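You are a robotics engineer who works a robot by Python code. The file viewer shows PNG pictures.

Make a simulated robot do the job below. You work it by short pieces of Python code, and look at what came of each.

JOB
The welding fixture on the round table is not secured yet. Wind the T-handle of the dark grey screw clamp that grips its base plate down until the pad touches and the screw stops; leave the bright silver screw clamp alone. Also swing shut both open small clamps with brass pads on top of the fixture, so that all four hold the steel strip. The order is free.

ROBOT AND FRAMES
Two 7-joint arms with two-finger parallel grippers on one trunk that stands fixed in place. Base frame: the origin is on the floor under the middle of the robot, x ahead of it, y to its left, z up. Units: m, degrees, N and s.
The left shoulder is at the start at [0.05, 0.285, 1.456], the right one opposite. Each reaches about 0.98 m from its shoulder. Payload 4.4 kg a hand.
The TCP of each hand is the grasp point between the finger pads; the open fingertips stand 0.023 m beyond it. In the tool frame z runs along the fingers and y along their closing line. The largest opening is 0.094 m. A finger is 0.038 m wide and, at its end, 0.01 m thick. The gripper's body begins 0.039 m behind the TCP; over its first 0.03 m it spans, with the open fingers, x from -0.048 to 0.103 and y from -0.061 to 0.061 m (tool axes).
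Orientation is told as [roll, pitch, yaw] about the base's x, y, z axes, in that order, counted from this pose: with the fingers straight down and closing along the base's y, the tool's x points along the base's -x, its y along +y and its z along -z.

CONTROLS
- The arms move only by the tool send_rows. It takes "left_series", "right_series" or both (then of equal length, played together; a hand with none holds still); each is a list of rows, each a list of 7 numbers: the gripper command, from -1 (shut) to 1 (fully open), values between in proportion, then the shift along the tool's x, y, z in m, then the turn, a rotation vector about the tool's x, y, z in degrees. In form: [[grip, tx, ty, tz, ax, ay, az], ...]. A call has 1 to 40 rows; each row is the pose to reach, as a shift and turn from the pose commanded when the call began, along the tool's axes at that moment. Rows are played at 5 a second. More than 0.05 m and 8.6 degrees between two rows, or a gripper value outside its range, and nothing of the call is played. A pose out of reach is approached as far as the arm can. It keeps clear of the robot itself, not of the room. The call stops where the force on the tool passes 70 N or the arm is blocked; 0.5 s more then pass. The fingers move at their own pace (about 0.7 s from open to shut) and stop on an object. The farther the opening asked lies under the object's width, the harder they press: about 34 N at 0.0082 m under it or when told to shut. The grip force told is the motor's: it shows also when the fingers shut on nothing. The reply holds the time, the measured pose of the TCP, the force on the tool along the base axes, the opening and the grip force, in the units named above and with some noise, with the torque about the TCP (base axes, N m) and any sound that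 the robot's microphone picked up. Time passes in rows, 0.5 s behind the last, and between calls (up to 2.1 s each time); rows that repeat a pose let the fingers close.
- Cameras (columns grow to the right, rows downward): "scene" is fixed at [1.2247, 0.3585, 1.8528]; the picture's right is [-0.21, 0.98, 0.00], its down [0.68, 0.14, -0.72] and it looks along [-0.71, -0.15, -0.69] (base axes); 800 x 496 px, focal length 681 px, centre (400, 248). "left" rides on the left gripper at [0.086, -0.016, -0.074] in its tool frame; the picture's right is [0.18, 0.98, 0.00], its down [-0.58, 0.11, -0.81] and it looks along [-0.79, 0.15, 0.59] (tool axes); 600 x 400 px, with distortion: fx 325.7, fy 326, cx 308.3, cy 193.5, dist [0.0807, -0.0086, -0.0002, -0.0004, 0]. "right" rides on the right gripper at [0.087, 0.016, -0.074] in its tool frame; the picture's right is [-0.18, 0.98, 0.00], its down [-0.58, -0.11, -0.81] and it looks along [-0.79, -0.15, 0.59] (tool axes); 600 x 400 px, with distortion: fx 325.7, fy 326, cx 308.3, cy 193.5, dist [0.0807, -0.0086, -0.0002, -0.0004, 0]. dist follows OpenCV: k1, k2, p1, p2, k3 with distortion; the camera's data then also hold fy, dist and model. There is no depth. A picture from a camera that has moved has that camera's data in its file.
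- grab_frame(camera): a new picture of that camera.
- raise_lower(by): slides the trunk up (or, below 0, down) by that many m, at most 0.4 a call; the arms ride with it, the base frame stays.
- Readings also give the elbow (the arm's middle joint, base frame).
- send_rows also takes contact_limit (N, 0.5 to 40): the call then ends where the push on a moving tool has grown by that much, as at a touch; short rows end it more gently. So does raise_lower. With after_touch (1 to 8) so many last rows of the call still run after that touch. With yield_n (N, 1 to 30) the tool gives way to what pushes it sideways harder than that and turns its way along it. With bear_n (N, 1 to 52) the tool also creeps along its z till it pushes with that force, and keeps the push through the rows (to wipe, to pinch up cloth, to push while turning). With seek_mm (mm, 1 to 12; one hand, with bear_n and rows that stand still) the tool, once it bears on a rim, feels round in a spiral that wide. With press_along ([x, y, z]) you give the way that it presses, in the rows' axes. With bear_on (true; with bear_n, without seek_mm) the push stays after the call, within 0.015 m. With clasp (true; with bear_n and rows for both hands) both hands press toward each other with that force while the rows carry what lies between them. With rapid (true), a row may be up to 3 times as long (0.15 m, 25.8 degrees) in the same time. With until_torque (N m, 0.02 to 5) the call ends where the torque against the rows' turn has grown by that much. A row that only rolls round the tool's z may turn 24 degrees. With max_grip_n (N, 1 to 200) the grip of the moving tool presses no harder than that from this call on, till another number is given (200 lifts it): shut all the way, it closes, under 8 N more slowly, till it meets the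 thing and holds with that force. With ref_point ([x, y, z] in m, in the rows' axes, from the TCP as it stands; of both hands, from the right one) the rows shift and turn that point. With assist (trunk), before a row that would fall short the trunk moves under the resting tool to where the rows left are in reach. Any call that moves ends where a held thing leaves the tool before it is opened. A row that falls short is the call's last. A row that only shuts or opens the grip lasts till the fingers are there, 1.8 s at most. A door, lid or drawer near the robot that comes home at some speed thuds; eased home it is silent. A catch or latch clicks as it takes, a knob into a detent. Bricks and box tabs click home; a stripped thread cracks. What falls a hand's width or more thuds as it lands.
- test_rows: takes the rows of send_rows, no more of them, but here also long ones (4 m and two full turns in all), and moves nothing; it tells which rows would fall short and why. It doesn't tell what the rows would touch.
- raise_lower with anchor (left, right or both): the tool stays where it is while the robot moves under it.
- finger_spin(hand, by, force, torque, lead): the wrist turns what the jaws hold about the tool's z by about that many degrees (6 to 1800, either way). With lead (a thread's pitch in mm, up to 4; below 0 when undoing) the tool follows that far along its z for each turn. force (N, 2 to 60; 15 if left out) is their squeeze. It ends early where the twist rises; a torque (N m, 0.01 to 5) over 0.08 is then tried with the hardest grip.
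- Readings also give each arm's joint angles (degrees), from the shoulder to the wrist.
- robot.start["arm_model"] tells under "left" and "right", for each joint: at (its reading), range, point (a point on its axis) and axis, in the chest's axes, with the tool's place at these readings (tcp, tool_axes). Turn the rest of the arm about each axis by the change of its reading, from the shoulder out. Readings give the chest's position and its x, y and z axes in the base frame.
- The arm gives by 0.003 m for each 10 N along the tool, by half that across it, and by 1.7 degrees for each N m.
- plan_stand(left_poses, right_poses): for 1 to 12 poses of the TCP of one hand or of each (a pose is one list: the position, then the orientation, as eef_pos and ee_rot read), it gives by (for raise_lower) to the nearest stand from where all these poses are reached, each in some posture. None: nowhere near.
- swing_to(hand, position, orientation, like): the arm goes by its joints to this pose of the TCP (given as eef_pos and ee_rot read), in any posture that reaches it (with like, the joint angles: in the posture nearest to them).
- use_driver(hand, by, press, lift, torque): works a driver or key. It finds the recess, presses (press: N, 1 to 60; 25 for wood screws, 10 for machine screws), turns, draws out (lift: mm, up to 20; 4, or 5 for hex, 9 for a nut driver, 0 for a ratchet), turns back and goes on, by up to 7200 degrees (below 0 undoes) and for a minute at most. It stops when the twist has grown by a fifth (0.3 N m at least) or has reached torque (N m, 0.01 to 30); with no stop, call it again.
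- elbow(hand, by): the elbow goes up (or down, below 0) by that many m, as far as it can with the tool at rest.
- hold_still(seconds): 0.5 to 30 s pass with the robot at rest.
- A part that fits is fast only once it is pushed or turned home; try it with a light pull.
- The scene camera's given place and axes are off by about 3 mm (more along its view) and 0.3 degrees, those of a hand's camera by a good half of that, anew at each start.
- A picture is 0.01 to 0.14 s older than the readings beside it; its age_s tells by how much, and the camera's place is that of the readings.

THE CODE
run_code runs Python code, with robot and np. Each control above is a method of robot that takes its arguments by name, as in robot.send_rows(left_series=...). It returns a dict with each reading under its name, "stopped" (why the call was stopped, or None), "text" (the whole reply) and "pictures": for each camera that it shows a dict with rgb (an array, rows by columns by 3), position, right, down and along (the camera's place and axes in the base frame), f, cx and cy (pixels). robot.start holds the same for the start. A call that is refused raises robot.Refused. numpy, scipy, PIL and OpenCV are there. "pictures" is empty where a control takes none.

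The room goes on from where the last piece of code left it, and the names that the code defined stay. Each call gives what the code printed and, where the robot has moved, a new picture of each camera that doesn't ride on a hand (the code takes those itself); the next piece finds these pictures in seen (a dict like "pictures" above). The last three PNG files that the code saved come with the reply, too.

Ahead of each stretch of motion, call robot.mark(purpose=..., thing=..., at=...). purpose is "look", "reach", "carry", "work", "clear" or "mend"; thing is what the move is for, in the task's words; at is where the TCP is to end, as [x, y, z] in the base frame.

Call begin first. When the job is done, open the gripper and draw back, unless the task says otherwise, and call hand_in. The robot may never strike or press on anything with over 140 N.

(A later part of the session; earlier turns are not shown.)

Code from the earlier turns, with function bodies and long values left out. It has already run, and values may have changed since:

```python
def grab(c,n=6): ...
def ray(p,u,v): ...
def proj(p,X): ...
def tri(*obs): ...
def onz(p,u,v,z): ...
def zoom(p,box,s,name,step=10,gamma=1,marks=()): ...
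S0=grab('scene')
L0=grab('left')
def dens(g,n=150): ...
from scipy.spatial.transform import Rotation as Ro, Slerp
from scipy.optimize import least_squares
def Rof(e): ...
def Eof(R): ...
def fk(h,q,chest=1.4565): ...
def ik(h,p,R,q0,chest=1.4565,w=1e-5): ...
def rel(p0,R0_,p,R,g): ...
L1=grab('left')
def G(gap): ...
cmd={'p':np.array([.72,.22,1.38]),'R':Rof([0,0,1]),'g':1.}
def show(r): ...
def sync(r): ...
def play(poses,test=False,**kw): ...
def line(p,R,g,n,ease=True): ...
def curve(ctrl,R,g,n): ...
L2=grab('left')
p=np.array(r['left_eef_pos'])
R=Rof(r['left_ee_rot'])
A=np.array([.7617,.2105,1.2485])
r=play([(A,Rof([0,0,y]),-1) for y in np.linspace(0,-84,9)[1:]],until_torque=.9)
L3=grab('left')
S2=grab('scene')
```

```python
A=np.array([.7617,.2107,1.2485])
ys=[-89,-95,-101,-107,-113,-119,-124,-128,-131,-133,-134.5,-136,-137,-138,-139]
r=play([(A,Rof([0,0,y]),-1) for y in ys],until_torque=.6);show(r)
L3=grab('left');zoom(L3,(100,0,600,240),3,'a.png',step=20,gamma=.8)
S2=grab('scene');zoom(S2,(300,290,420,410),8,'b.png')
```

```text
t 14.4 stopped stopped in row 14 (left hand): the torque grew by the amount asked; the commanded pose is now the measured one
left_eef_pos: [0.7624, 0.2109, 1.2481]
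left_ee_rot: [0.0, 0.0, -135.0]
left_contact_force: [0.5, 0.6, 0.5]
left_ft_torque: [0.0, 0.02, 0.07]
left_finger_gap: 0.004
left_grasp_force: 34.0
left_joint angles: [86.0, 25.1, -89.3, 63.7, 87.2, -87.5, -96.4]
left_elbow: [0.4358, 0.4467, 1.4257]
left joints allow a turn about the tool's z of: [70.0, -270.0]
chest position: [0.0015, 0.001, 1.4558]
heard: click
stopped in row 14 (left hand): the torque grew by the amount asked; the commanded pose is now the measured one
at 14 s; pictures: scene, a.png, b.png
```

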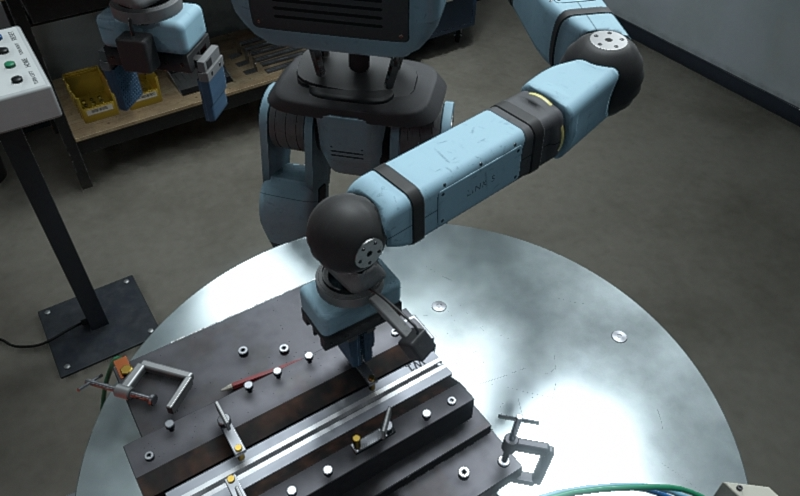

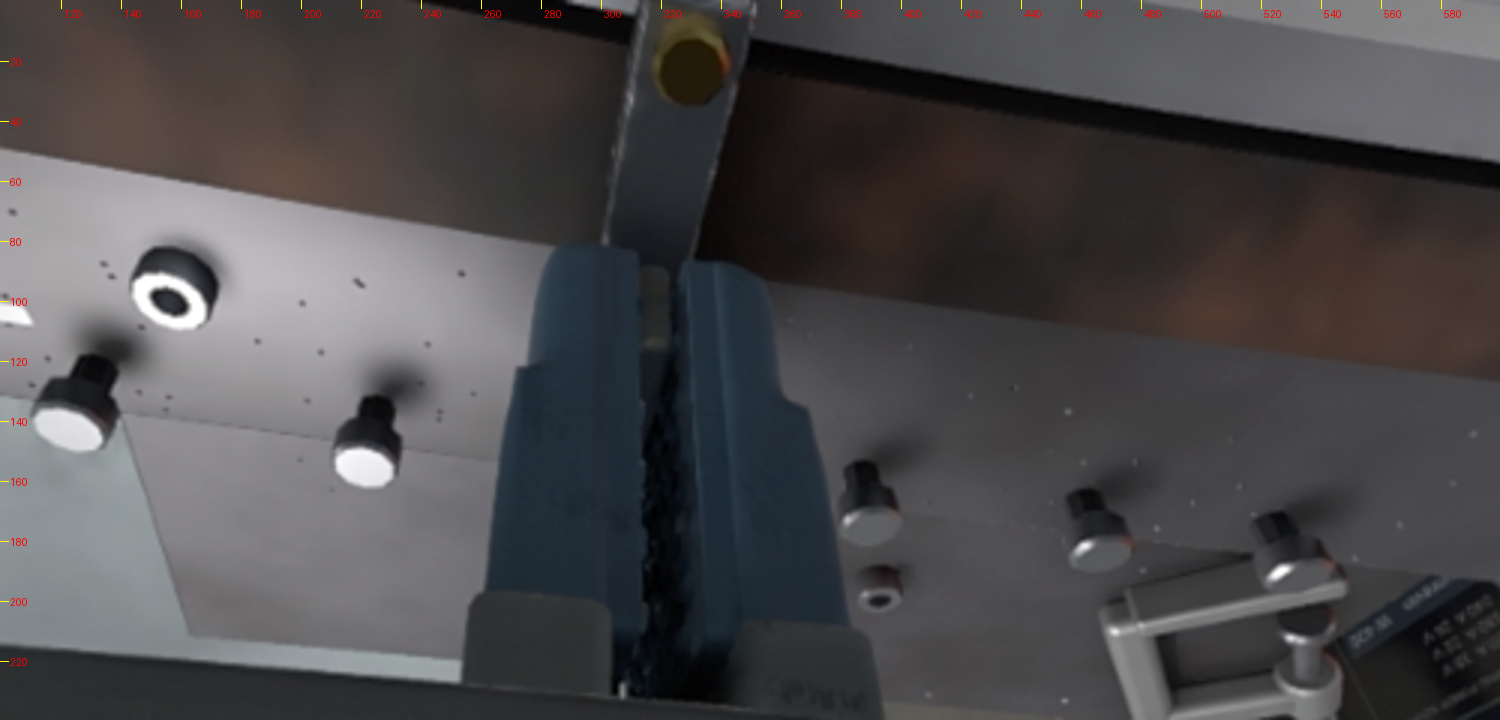

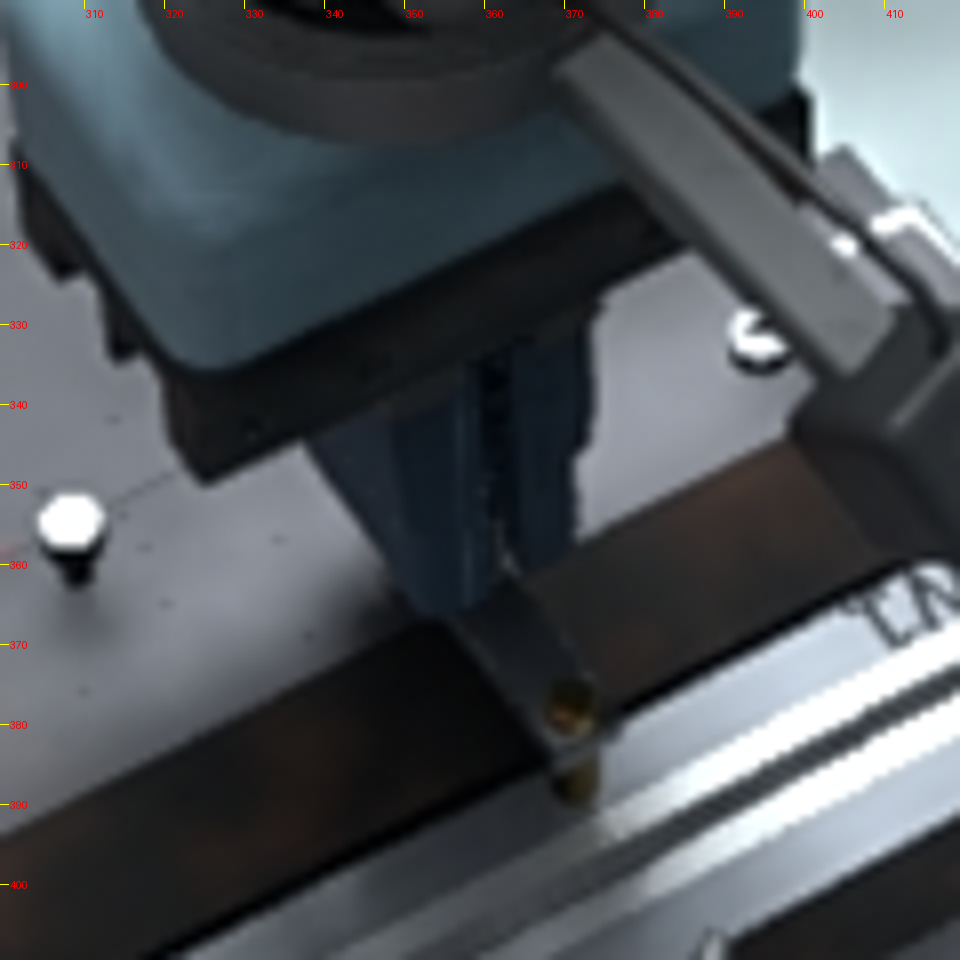

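```python
B=np.array([.8474,.2672,1.2485])
p0=cmd['p'].copy();Rr=cmd['R']
robot.mark(purpose='clear',thing='near small clamp with brass pad',at=list(p0+[0,0,.024]))
r=play([(p0,Rr,G(.018)),(p0+[0,0,.008],Rr,G(.018)),(p0+[0,0,.024],Rr,G(.018))]);show(r)
ps=curve([cmd['p']+[.01,.006,.015],B+[-.005,-.003,.04],B+[0,0,.0235]],Rof([0,0,0]),G(.018),20)
ps=[(p,Rof([0,0,y]),g) for (p,_,g),y in zip(ps,np.interp(np.arange(1,21),[0,2,17,20],[-135,-126,-6,0]))]
play(ps,test=True)
robot.mark(purpose='reach',thing='far open small clamp with brass pad',at=list(B))
r=play(ps);show(r)
L4=grab('left');zoom(L4,(180,0,440,240),5,'a.png',step=20,gamma=.8,marks=[B+[-.015,0,-.0108],B+[.015,0,-.0108]])
zoom(L4,(0,0,600,260),3,'c.png',step=20,gamma=.8)
S2=grab('scene');zoom(S2,(320,330,440,460),8,'b.png')
```

```text
t 15.7 stopped None
left_eef_pos: [0.7622, 0.2117, 1.2715]
left_ee_rot: [0.0, 0.0, -135.0]
left_contact_force: [0.0, 0.2, -0.4]
left_ft_torque: [0.01, 0.04, 0.0]
left_finger_gap: 0.018
left_grasp_force: 0.1
left_joint angles: [87.4, 25.3, -88.4, 64.1, 87.6, -89.4, -96.3]
left_elbow: [0.4376, 0.4491, 1.4398]
left joints allow a turn about the tool's z of: [70.0, -270.0]
chest position: [0.0014, 0.0009, 1.4557]
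every row is in reach
t 20.1 stopped None
left_eef_pos: [0.8477, 0.2667, 1.2726]
left_ee_rot: [0.2, -0.1, 0.0]
left_contact_force: [-0.6, -0.1, 0.1]
left_ft_torque: [0.0, 0.0, -0.02]
left_finger_gap: 0.018
left_grasp_force: 0.1
left_joint angles: [87.3, 14.6, -85.6, 32.5, 85.3, -89.7, 17.8]
left_elbow: [0.4607, 0.3705, 1.4349]
left joints allow a turn about the tool's z of: [190.0, -150.0]
chest position: [0.0017, 0.0008, 1.4555]
at 20 s; pictures: scene, a.png, c.png, b.png
```

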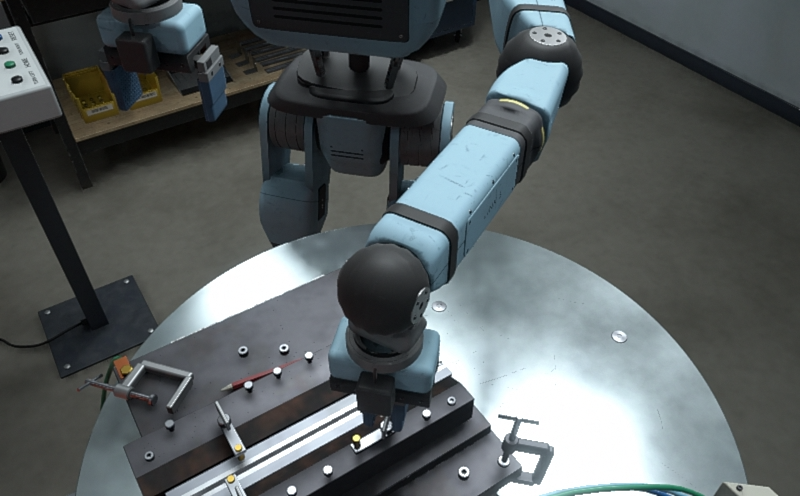

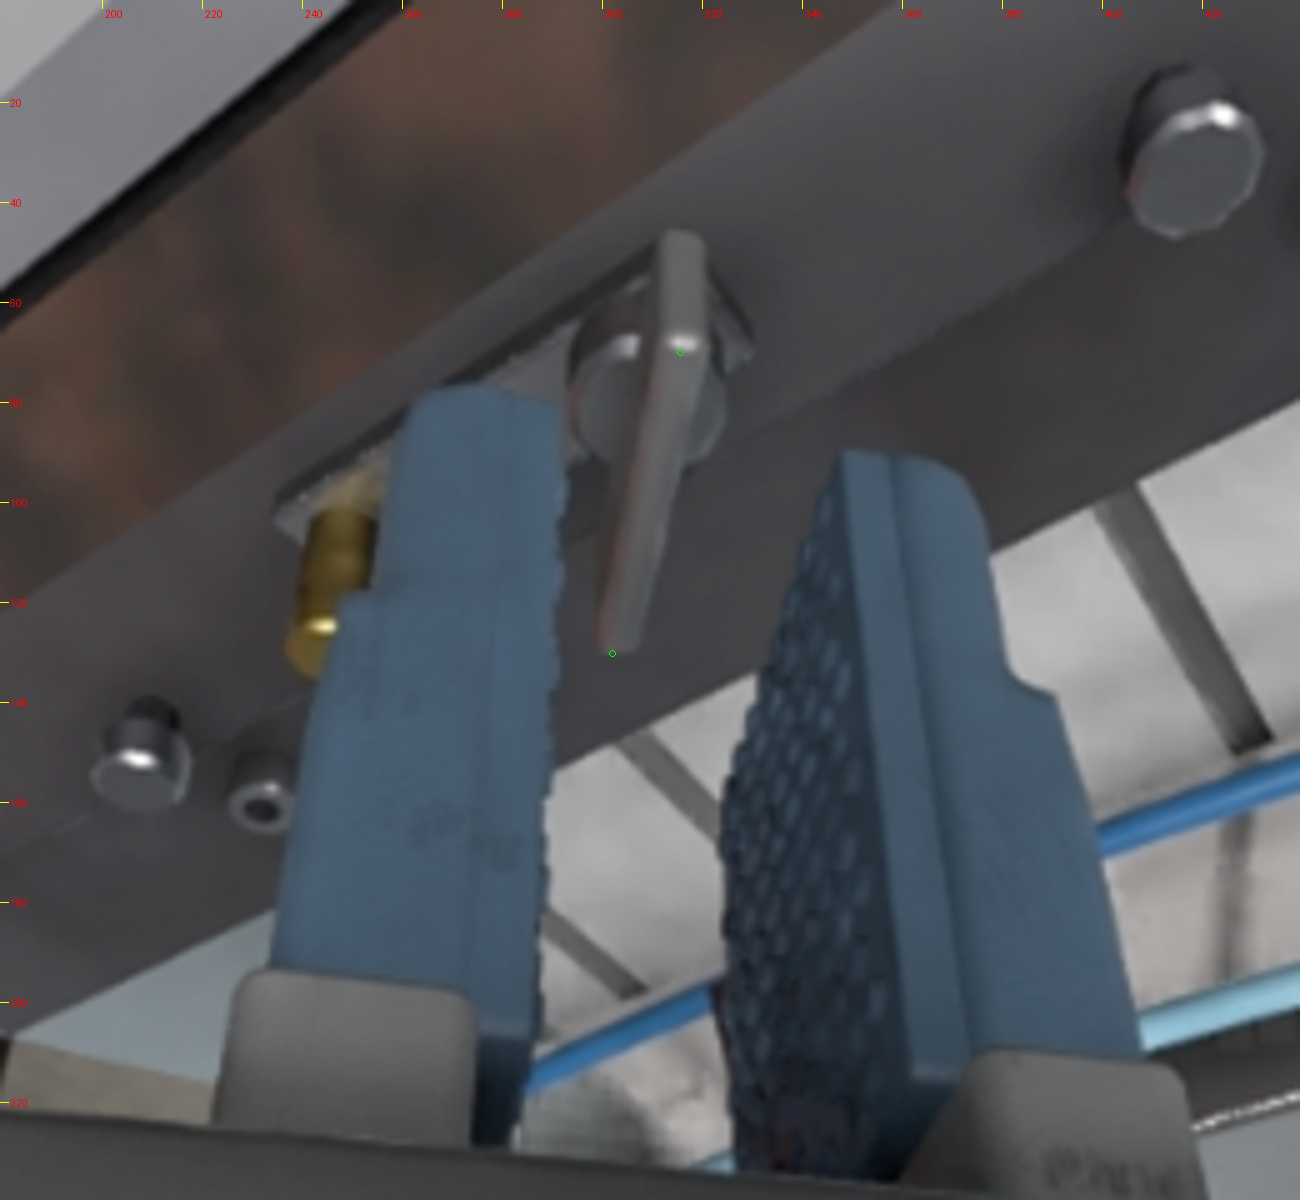

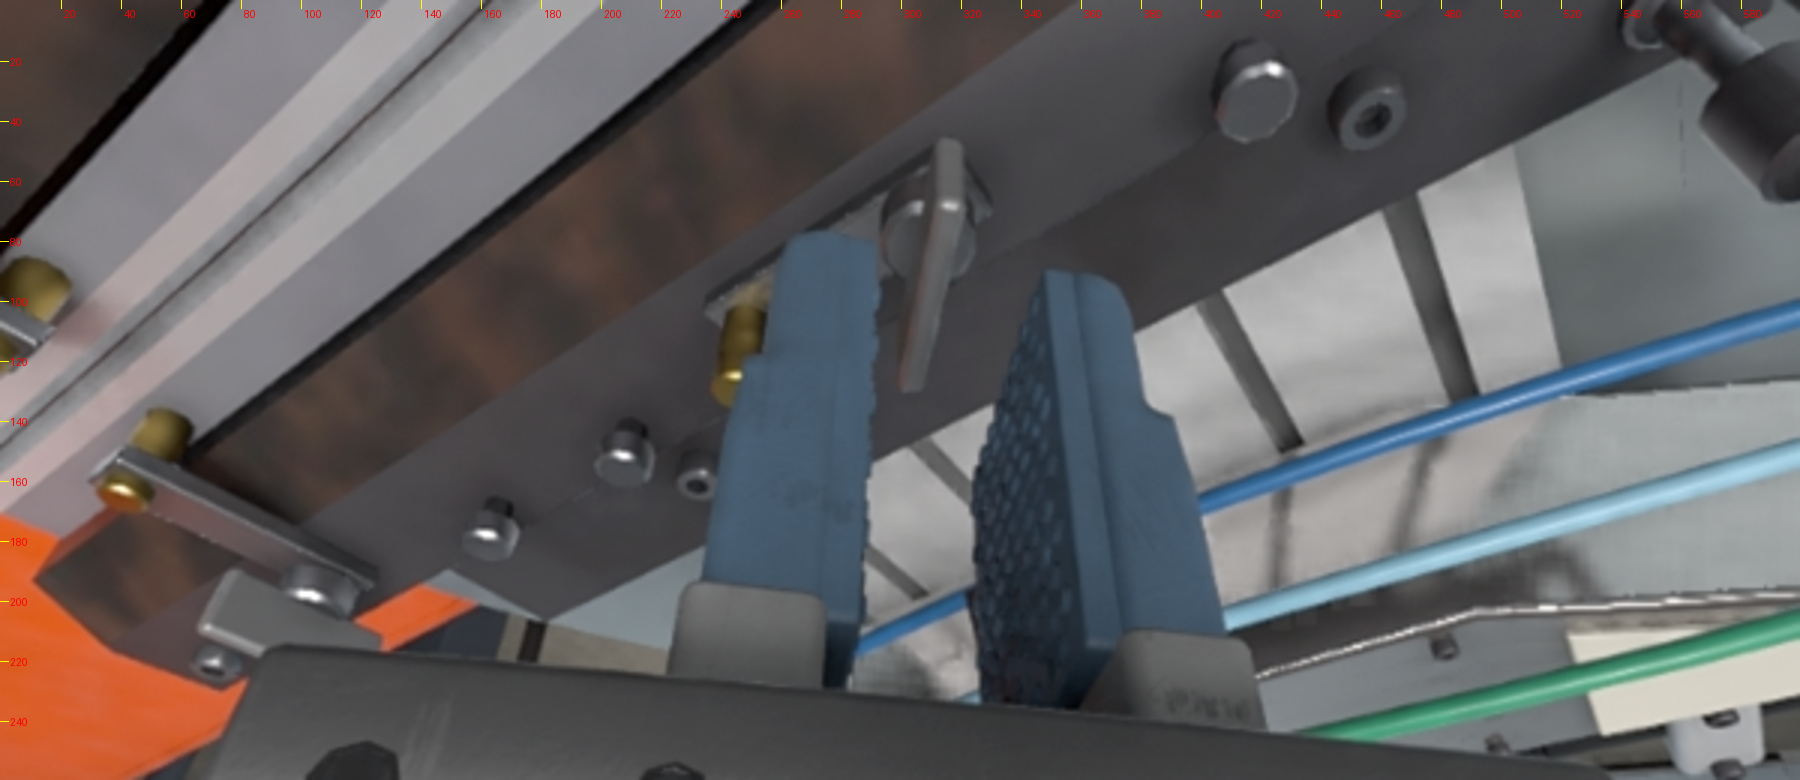

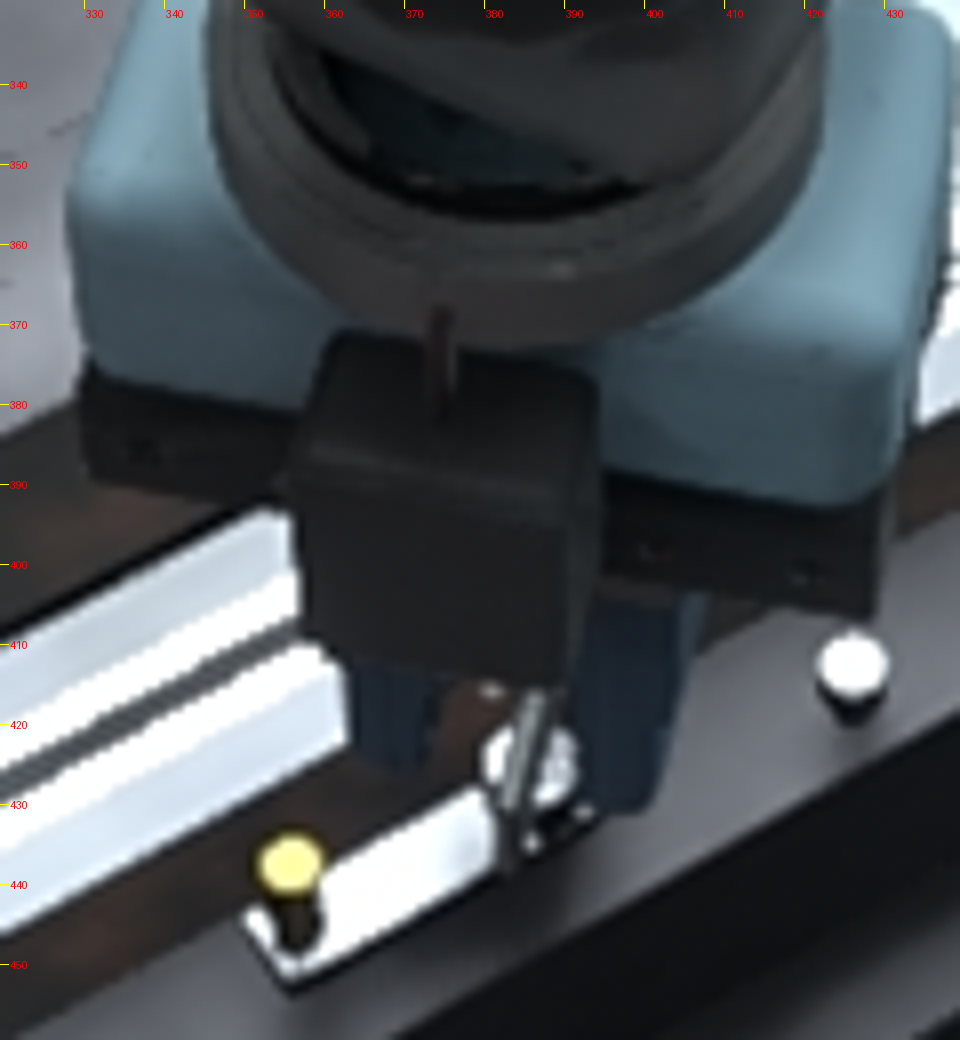

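```python
B=np.array([.8470,.2672,1.2485])
r=play(line(B,Rof([0,0,-.3]),G(.018),4,ease=False),contact_limit=6);print(r['stopped'],r['left_eef_pos'])
if not r['stopped']:
    r=play([(B,cmd['R'],-1)]);show(r)
    if np.linalg.norm(r['left_contact_force'])<8 and .002<r['left_finger_gap']<.006:
        robot.mark(purpose='work',thing='far open small clamp with brass pad',at=list(B))
        ys=[-8,-19,-30,-41,-52,-63,-74,-84,-93,-101,-108,-114,-119,-124,-128,-131,-133,-134.5,-136,-137,-138,-139]
        r=play([(B,Rof([0,0,y]),-1) for y in ys],until_torque=.65);show(r)
L5=grab('left');zoom(L5,(0,0,600,240),3,'a.png',step=20,gamma=.8)
S2=grab('scene');zoom(S2,(320,330,440,460),8,'b.png')
```

```text
None [0.8476, 0.2673, 1.2478]
t 22.1 stopped None
left_eef_pos: [0.8483, 0.2662, 1.2471]
left_ee_rot: [0.0, -0.1, -0.6]
left_contact_force: [0.5, 1.0, 0.4]
left_mean force: [0.11, 0.46, 0.19]
left_ft_torque: [-0.04, 0.04, -0.01]
left_finger_gap: 0.0038
left_grasp_force: 33.8
left_joint angles: [86.1, 14.5, -87.7, 32.5, 86.7, -87.4, 17.4]
left_elbow: [0.4607, 0.3733, 1.4267]
left joints allow a turn about the tool's z of: [190.0, -150.0]
chest position: [0.0015, 0.0012, 1.4559]
t 26.6 stopped stopped in row 21 (left hand): the torque grew by the amount asked; the commanded pose is now the measured one
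left_eef_pos: [0.8479, 0.2661, 1.2472]
left_ee_rot: [0.0, -0.2, -135.1]
left_contact_force: [-1.6, 1.1, 0.5]
left_ft_torque: [-0.03, 0.01, 0.08]
left_finger_gap: 0.0038
left_grasp_force: 33.8
left_joint angles: [86.4, 14.5, -88.8, 32.3, 88.0, -87.4, -117.2]
left_elbow: [0.4597, 0.3707, 1.4302]
left joints allow a turn about the tool's z of: [50.0, -290.0]
chest position: [0.0002, 0.0001, 1.4542]
heard: click
stopped in row 21 (left hand): the torque grew by the amount asked; the commanded pose is now the measured one
at 27 s; pictures: scene, a.png, b.png
```

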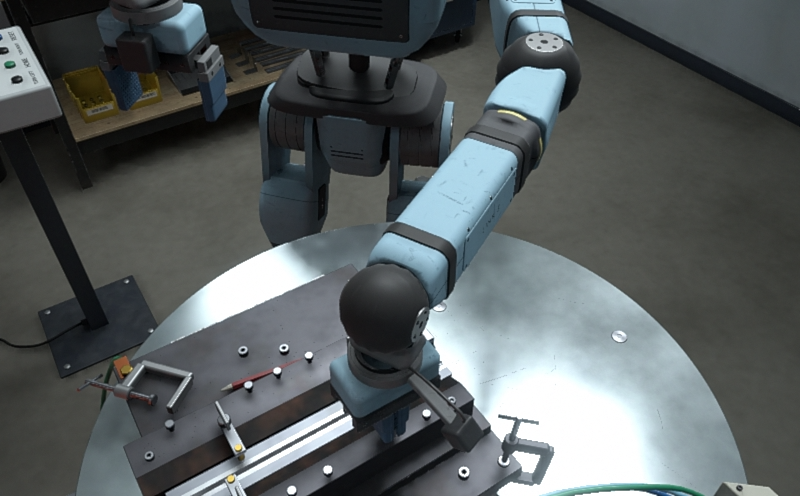

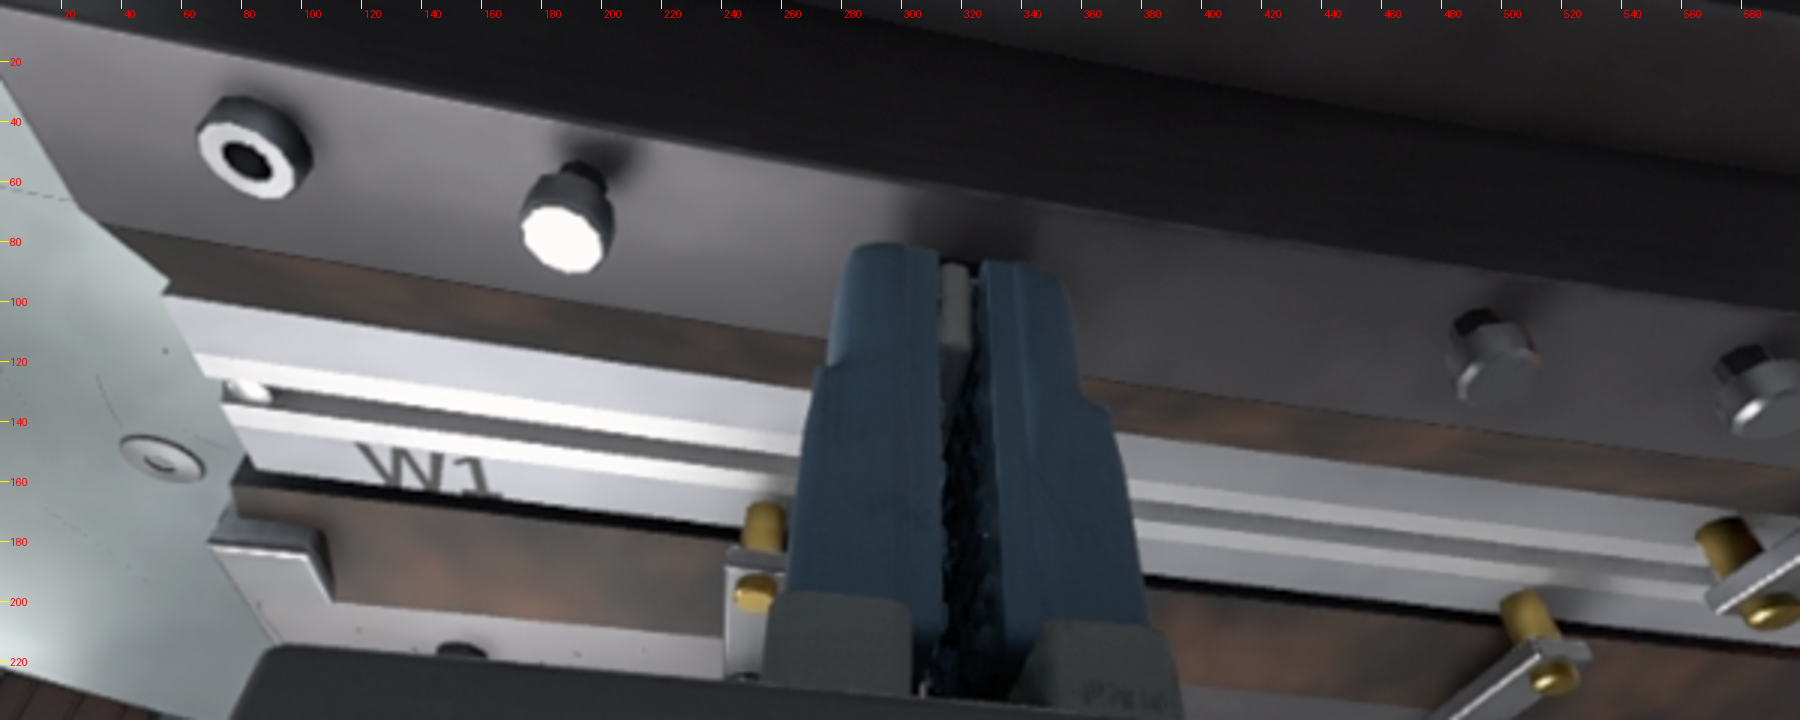

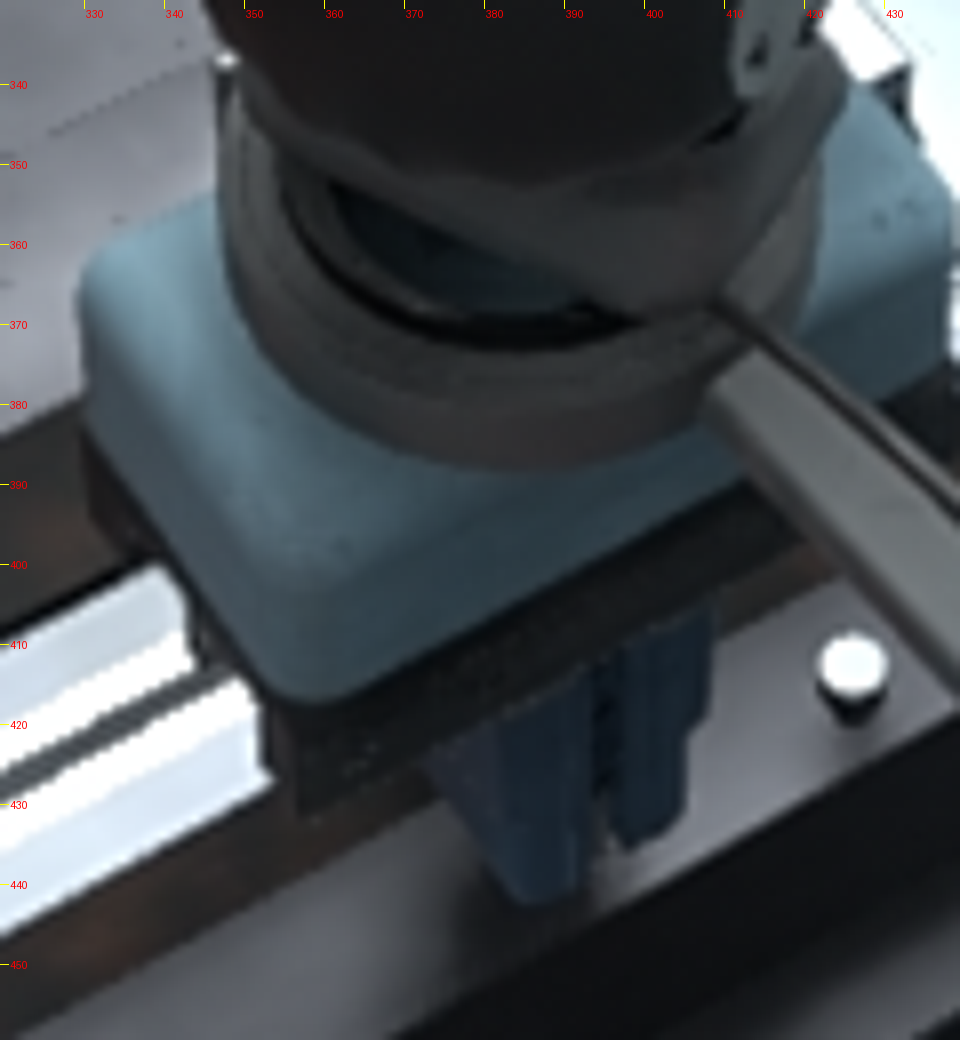

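```python
p0=cmd['p'].copy();Rr=cmd['R']
robot.mark(purpose='clear',thing='far small clamp with brass pad',at=list(p0+[0,0,.026]))
r=play([(p0,Rr,G(.018)),(p0+[0,0,.008],Rr,G(.018)),(p0+[0,0,.026],Rr,G(.018))]);print(r['stopped'],r['left_eef_pos'])
robot.mark(purpose='reach',thing='T-handle of the dark grey screw clamp',at=[.825,.401,1.254])
ps=curve([cmd['p']+[-.003,.01,.025],[.82,.35,1.305],[.818,.385,1.297]],Rof([0,0,0]),G(.056),17)
tilt=lambda a:Ro.from_euler('x',a,degrees=True).as_matrix()
ps=[(p,tilt(-3*(i+1)/17)@Rof([0,0,y]),G(min(.056,.018+.006*i))) for i,((p,_,g),y) in enumerate(zip(ps,np.linspace(-135,0,18)[1:]))]
play(ps,test=True)
r=play(ps);show(r)
L6=grab('left');zoom(L6,(240,0,440,150),7,'a.png',step=10,gamma=.7)
zoom(L6,(0,0,600,260),3,'c.png',step=20,gamma=.8)
S3=grab('scene');zoom(S3,(200,310,580,496),4,'b.png',step=20)
```

```text
None [0.8468, 0.2671, 1.2743]
every row is in reach
t 31.8 stopped None
left_eef_pos: [0.8172, 0.3869, 1.298]
left_ee_rot: [-3.1, 0.2, 0.2]
left_contact_force: [-0.6, 0.2, 0.3]
left_ft_torque: [-0.02, -0.01, 0.0]
left_finger_gap: 0.0567
left_grasp_force: 0.0
left_joint angles: [88.9, 29.6, -86.2, 44.1, 90.0, -91.1, 14.7]
left_elbow: [0.4259, 0.4747, 1.4487]
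left joints allow a turn about the tool's z of: [180.0, -150.0]
chest position: [0.0001, 0.0002, 1.4545]
at 32 s; pictures: scene, a.png, c.png, b.png
```

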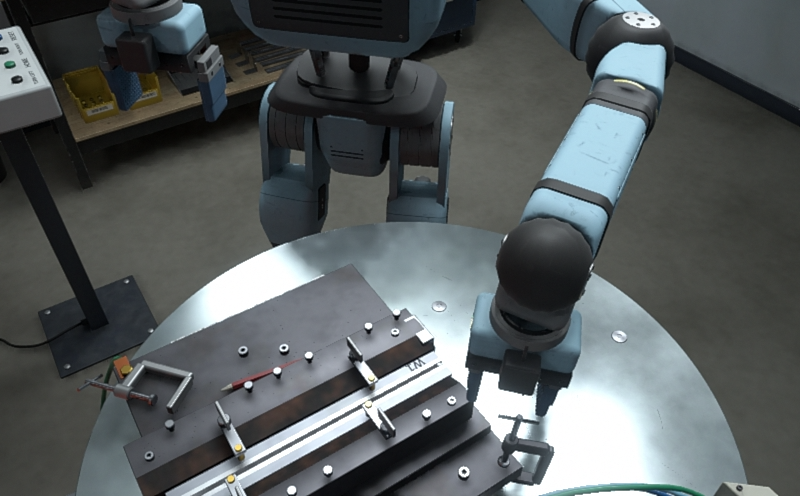

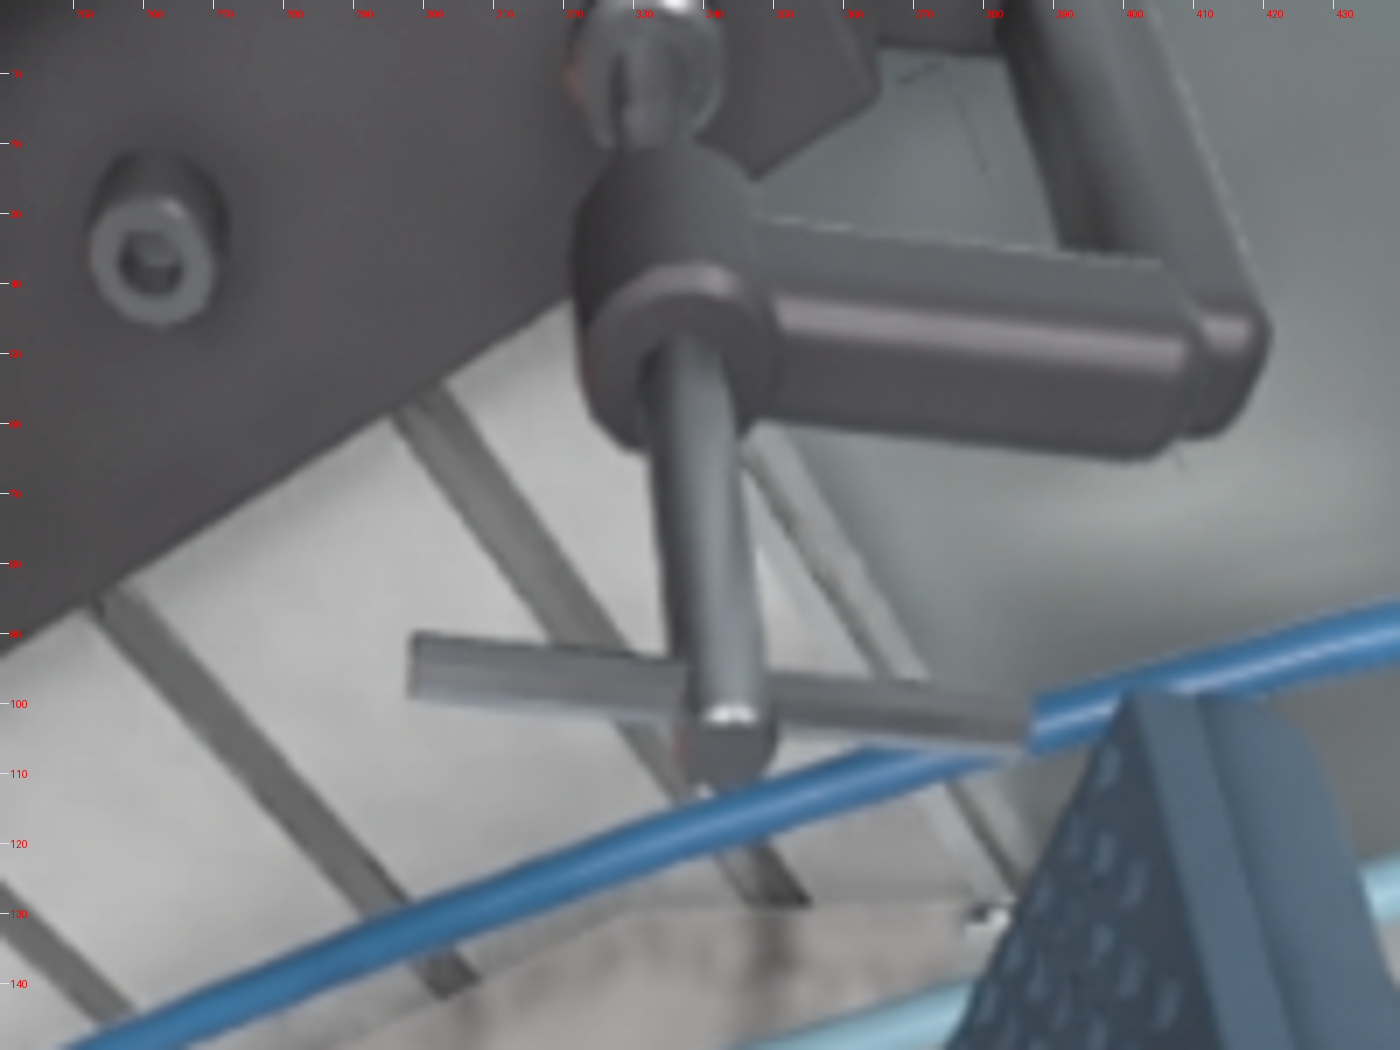

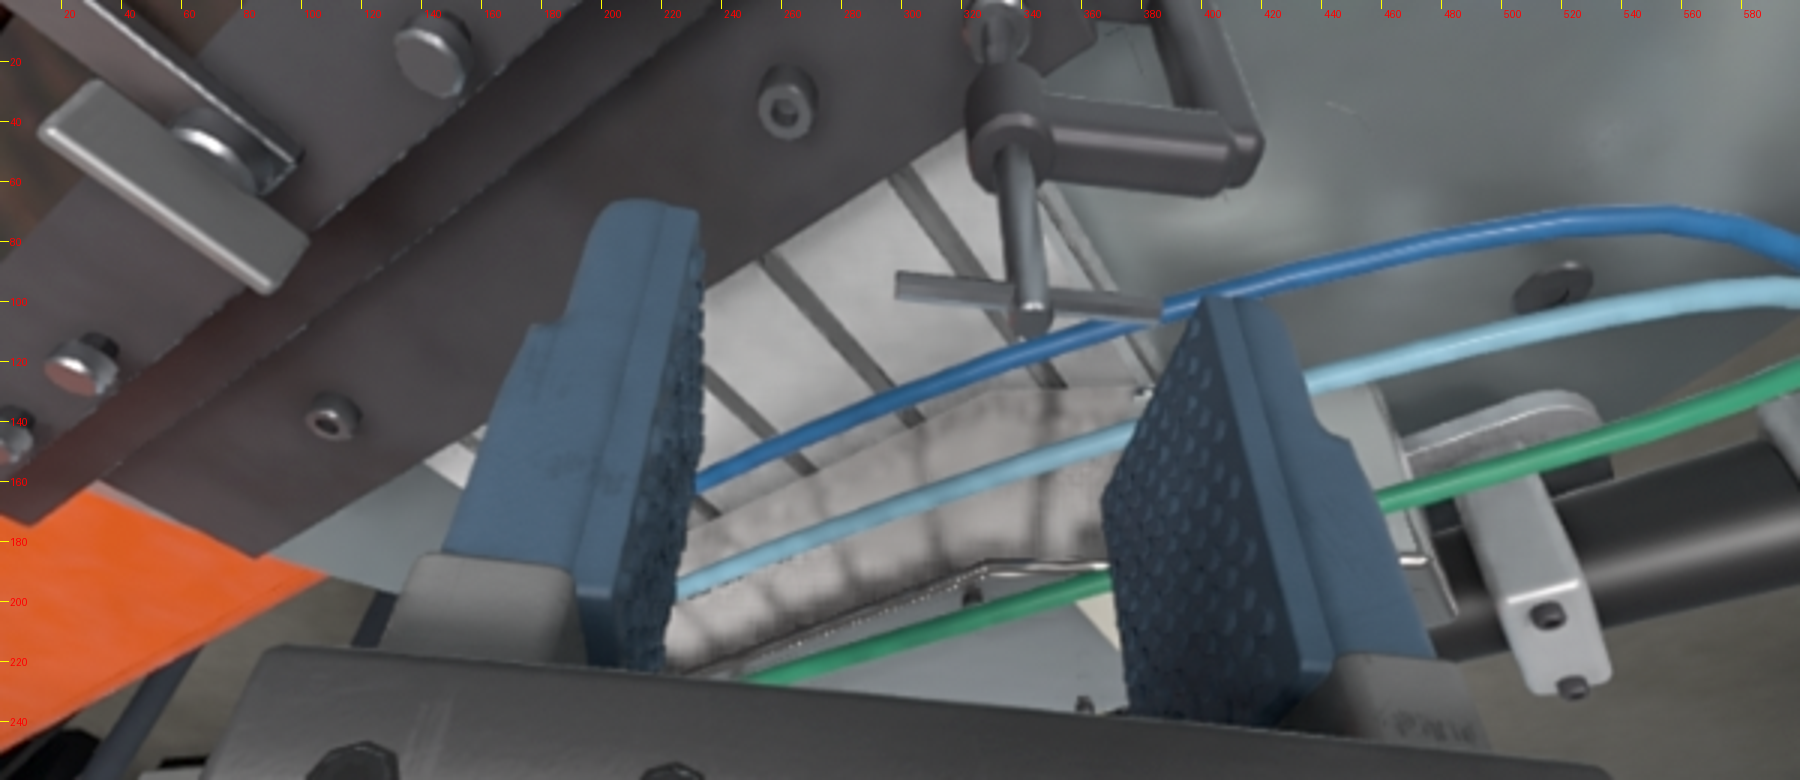

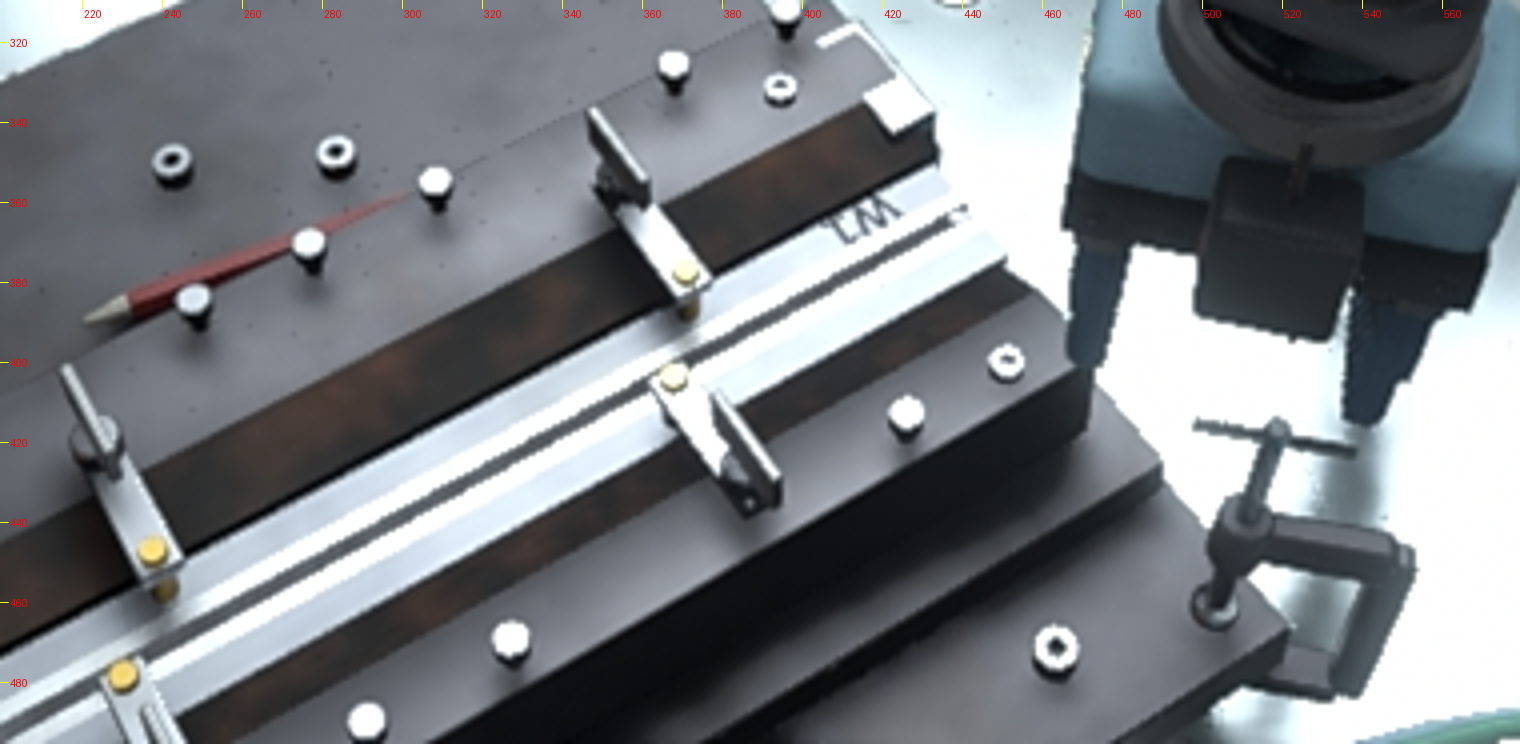

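```python
L6=grab('left',12)
feat={
'Tp':[(S0,538.7,422.7),(L0,229.7,213.8),(L6,386.5,102.7)],
'Tm':[(S0,497.7,415.6),(L0,202,213),(L6,298,94.5)],
'top':[(S0,519,416.6),(L6,343.3,106)],
'boss':[(S0,511.3,438.3),(L6,336.8,51)],
'pad':[(S0,503.5,460.3),(L0,220.4,171),(L6,332.5,10.5),(L1,450.5,96)],
'corner':[(S0,521.3,465.5),(L0,233.3,171.3),(L1,467,96.5),(L6,365.5,13.5)],
'sock':[(S0,463.6,471.2),(L0,196.6,177.6),(L6,261.3,37),(L1,403.7,111)],
'bolt':[(S0,308.6,355),(L0,26,161.5),(L1,212.8,39.5),(L2,192,84)],
'bolt2':[(S0,426,412.3),(L1,378.5,121),(L4,418.5,33.5),(L6,143.5,19.5),(L5,187,79)],
'sock2':[(S0,451.3,399.2),(L1,414.5,97),(L4,456.5,38.5),(L5,82.5,53)],
'A1':[(S0,357.5,335.3),(L1,287,28.8),(L2,318,74.3)],
'A2':[(S0,352,355.5),(L1,281.3,69.5),(L2,303,132.5)],
'B1':[(S0,388.8,406),(L1,335.4,135.5),(L4,316.3,68.3)],
'B2':[(S0,383,430.5),(L1,327.5,158),(L4,303,129.5)],
}
def corr(p,x):
    c=x[:6] if 'dist' not in p else x[6:12]
    M=np.c_[p['right'],p['down'],p['along']];q=dict(p)
    q['position']=p['position']+M@c[:3];M=M@Ro.from_rotvec(c[3:]).as_matrix()
    q['right'],q['down'],q['along']=M.T;return q
names=list(feat)
def res(x):
    X=dict(zip(names,x[12:].reshape(-1,3)));o=[]
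    for n in names:
        for p,u,v in feat[n]:
            s=.4 if 'dist' not in p else np.hypot(.5,326*.0004/np.linalg.norm(X[n]-p['position']))
            o+=list((proj(corr(p,x),X[n])-[u,v])/s)
    o+=list(((X['A1']+X['A2'])[:2]/2-[.7622,.2109])/.0004)+list(((X['B1']+X['B2'])[:2]/2-[.8476,.2666])/.0004)
    o+=list(x[:12]/np.array([.003,.003,.005,.005,.005,.005,.0017,.0017,.0025,.003,.003,.003]))
    return np.array(o)
x0=np.r_[np.zeros(12),np.concatenate([tri(*feat[n])[0] for n in names])]
s=least_squares(res,x0,x_scale=1e-3);CX=s.x[:12];print(CX,np.sqrt(np.mean(s.fun**2)))
X=dict(zip(names,s.x[12:].reshape(-1,3)))
for n in names:print(n,X[n])
T=(X['Tp']+X['Tm'])/2;ax=X['top']-X['pad'];ax/=np.linalg.norm(ax);bd=X['Tp']-X['Tm']
print(T,ax,np.degrees(ax[:2]),bd,np.degrees(np.arctan2(bd[1],bd[0])))
```

```text
[-0.0018 -0.0035 -0.0172  0.0119  0.0045 -0.0181  0.001   0.0148 -0.0156
 -0.0098  0.0039  0.005 ] 5.3583305075683505
Tp [0.8215 0.4241 1.2627]
Tm [0.8244 0.3816 1.2649]
top [0.8227 0.4034 1.2676]
boss [0.8216 0.4007 1.2237]
pad [0.8224 0.398  1.1803]
corner [0.822  0.4187 1.1766]
sock [0.8473 0.3563 1.1828]
bolt [0.7747 0.16   1.2395]
bolt2 [0.8201 0.3066 1.2396]
sock2 [0.809  0.328  1.2455]
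A1 [0.7468 0.2119 1.2552]
A2 [0.7772 0.2126 1.2558]
B1 [0.8322 0.2685 1.2554]
B2 [0.8629 0.269  1.2562]
[0.8229 0.4029 1.2638] [0.0033 0.0614 0.9981] [0.1899 3.5158] [-0.0029  0.0425 -0.0021] 93.92979243410939
at 32 s; pictures: none, as the robot has not moved
```

```python
for n in names: print(n,tri(*feat[n]))
```

```text
Tp (array([0.822 , 0.4201, 1.2429]), [array([ 1.4, -0.4]), array([ 0.2, -0.3]), array([-3.9,  0.8])])
Tm (array([0.8245, 0.3782, 1.2451]), [array([1.4, 0.2]), array([ 0. , -0.1]), array([-3. , -0.3])])
top (array([0.8233, 0.3995, 1.2485]), [array([1.5, 0.1]), array([-3.1, -0.6])])
boss (array([0.8226, 0.3964, 1.2045]), [array([1.2, 0.1]), array([-2.3, -0.4])])
pad (array([0.8229, 0.3936, 1.1592]), [array([ 1.8, -0.5]), array([0.6, 0.3]), array([-2.1, -1.2]), array([-1.8,  0.1])])
corner (array([0.8228, 0.4142, 1.1556]), [array([ 2.3, -0.6]), array([ 0.3, -0.2]), array([-1.3,  0.3]), array([-3.1,  0.1])])
sock (array([0.8473, 0.3522, 1.1618]), [array([1.9, 0.3]), array([0.1, 0.8]), array([-1.4, -0.9]), array([-1.2, -1.1])])
bolt (array([0.7738, 0.1583, 1.2217]), [array([2. , 0.5]), array([0.8, 0.4]), array([-1. ,  0.4]), array([-5.4, -1.8])])
bolt2 (array([0.8205, 0.3044, 1.2211]), [array([2.4, 0.4]), array([-1.5,  0. ]), array([-1.7, -2.6]), array([-2.1,  1.8]), array([-1.5,  0.1])])
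sock2 (array([0.8037, 0.3253, 1.2223]), [array([-1.1,  3.2]), array([-7.7, 14. ]), array([ 42.4, -46. ]), array([14.1,  5.2])])
A1 (array([0.7464, 0.2096, 1.2383]), [array([ 1.7, -0.1]), array([-0.5,  1.1]), array([-4.2, -1.4])])
A2 (array([0.776 , 0.2101, 1.2385]), [array([ 1., -0.]), array([-0.,  1.]), array([-2.5, -1.2])])
B1 (array([0.8313, 0.2659, 1.2378]), [array([2.2, 0. ]), array([-1.1,  0.6]), array([-3.6, -1.4])])
B2 (array([0.8612, 0.2663, 1.2381]), [array([2. , 0.1]), array([-0.9,  0.5]), array([-2.7, -1. ])])
at 32 s; pictures: none, as the robot has not moved
```

```python
feat['sock'].append(feat['sock2'].pop(2))
x0=np.r_[np.zeros(12),np.concatenate([tri(*feat[n])[0] for n in names])]
s=least_squares(res,x0,x_scale=1e-3);CX=s.x[:12];print(CX,np.sqrt(np.mean(s.fun**2)))
X=dict(zip(names,s.x[12:].reshape(-1,3)))
for n in names:print(n,X[n])
T=(X['Tp']+X['Tm'])/2;ax=X['top']-X['pad'];ax/=np.linalg.norm(ax);bd=X['Tp']-X['Tm']
print(T,ax,np.degrees(ax[:2]),bd,np.degrees(np.arctan2(bd[1],bd[0])))
```

```text
[-0.0002  0.0004  0.0003  0.0002  0.0018 -0.0079 -0.0014  0.0004 -0.
 -0.0034  0.0034 -0.0004] 0.7770543353560564
Tp [0.8219 0.4209 1.2441]
Tm [0.8245 0.3789 1.2469]
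top [0.8232 0.4002 1.2502]
boss [0.8226 0.3972 1.2065]
pad [0.8234 0.3944 1.1611]
corner [0.8231 0.415  1.1572]
sock [0.848  0.3528 1.1641]
bolt [0.7748 0.1591 1.2226]
bolt2 [0.8208 0.3046 1.2225]
sock2 [0.7944 0.328  1.2162]
A1 [0.7473 0.2101 1.2386]
A2 [0.7769 0.2107 1.2389]
B1 [0.8322 0.2664 1.2386]
B2 [0.8621 0.2669 1.2389]
[0.8232 0.3999 1.2455] [-0.0022  0.0641  0.9979] [-0.1248  3.6702] [-0.0026  0.042  -0.0027] 93.486365862719
at 32 s; pictures: none, as the robot has not moved
```

```python
ax=np.array([-.003,.064,1.]);ax/=np.linalg.norm(ax)
Rt=Ro.from_rotvec(np.cross([0,0,1],ax)).as_matrix()
RT=lambda y:Rt@Rof([0,0,y])
TP=T+ax*.011
ps=curve([TP+ax*.04,TP+ax*.03,TP],RT(93.5),G(.03),14)
ps=[(p,RT(y),G(.056 if i<9 else .028)) for i,((p,_,g),y) in enumerate(zip(ps,np.interp(np.arange(1,15),[0,11,12,14],[0,90,93.5,93.5])))]
play(ps,test=True)
r=play(ps);show(r)
L7=grab('left');zoom(corr(L7,CX),(200,0,440,200),5,'a.png',step=10,gamma=.7,marks=[X[k] for k in ('Tp','Tm','top','boss','pad')])
S4=grab('scene');zoom(S4,(450,380,590,496),8,'b.png')
```

```text
every row is in reach
t 35.0 stopped None
left_eef_pos: [0.8234, 0.4013, 1.2556]
left_ee_rot: [-0.1, 3.8, 93.3]
left_contact_force: [-0.6, -0.4, -0.9]
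left_ft_torque: [-0.01, -0.01, 0.01]
left_finger_gap: 0.0279
left_grasp_force: 0.1
left_joint angles: [85.9, 29.0, -86.0, 40.4, 89.8, -87.5, 104.5]
left_elbow: [0.4268, 0.47, 1.4289]
left joints allow a turn about the tool's z of: [270.0, -60.0]
chest position: [0.0004, -0.0001, 1.4543]
at 35 s; pictures: scene, a.png, b.png
```

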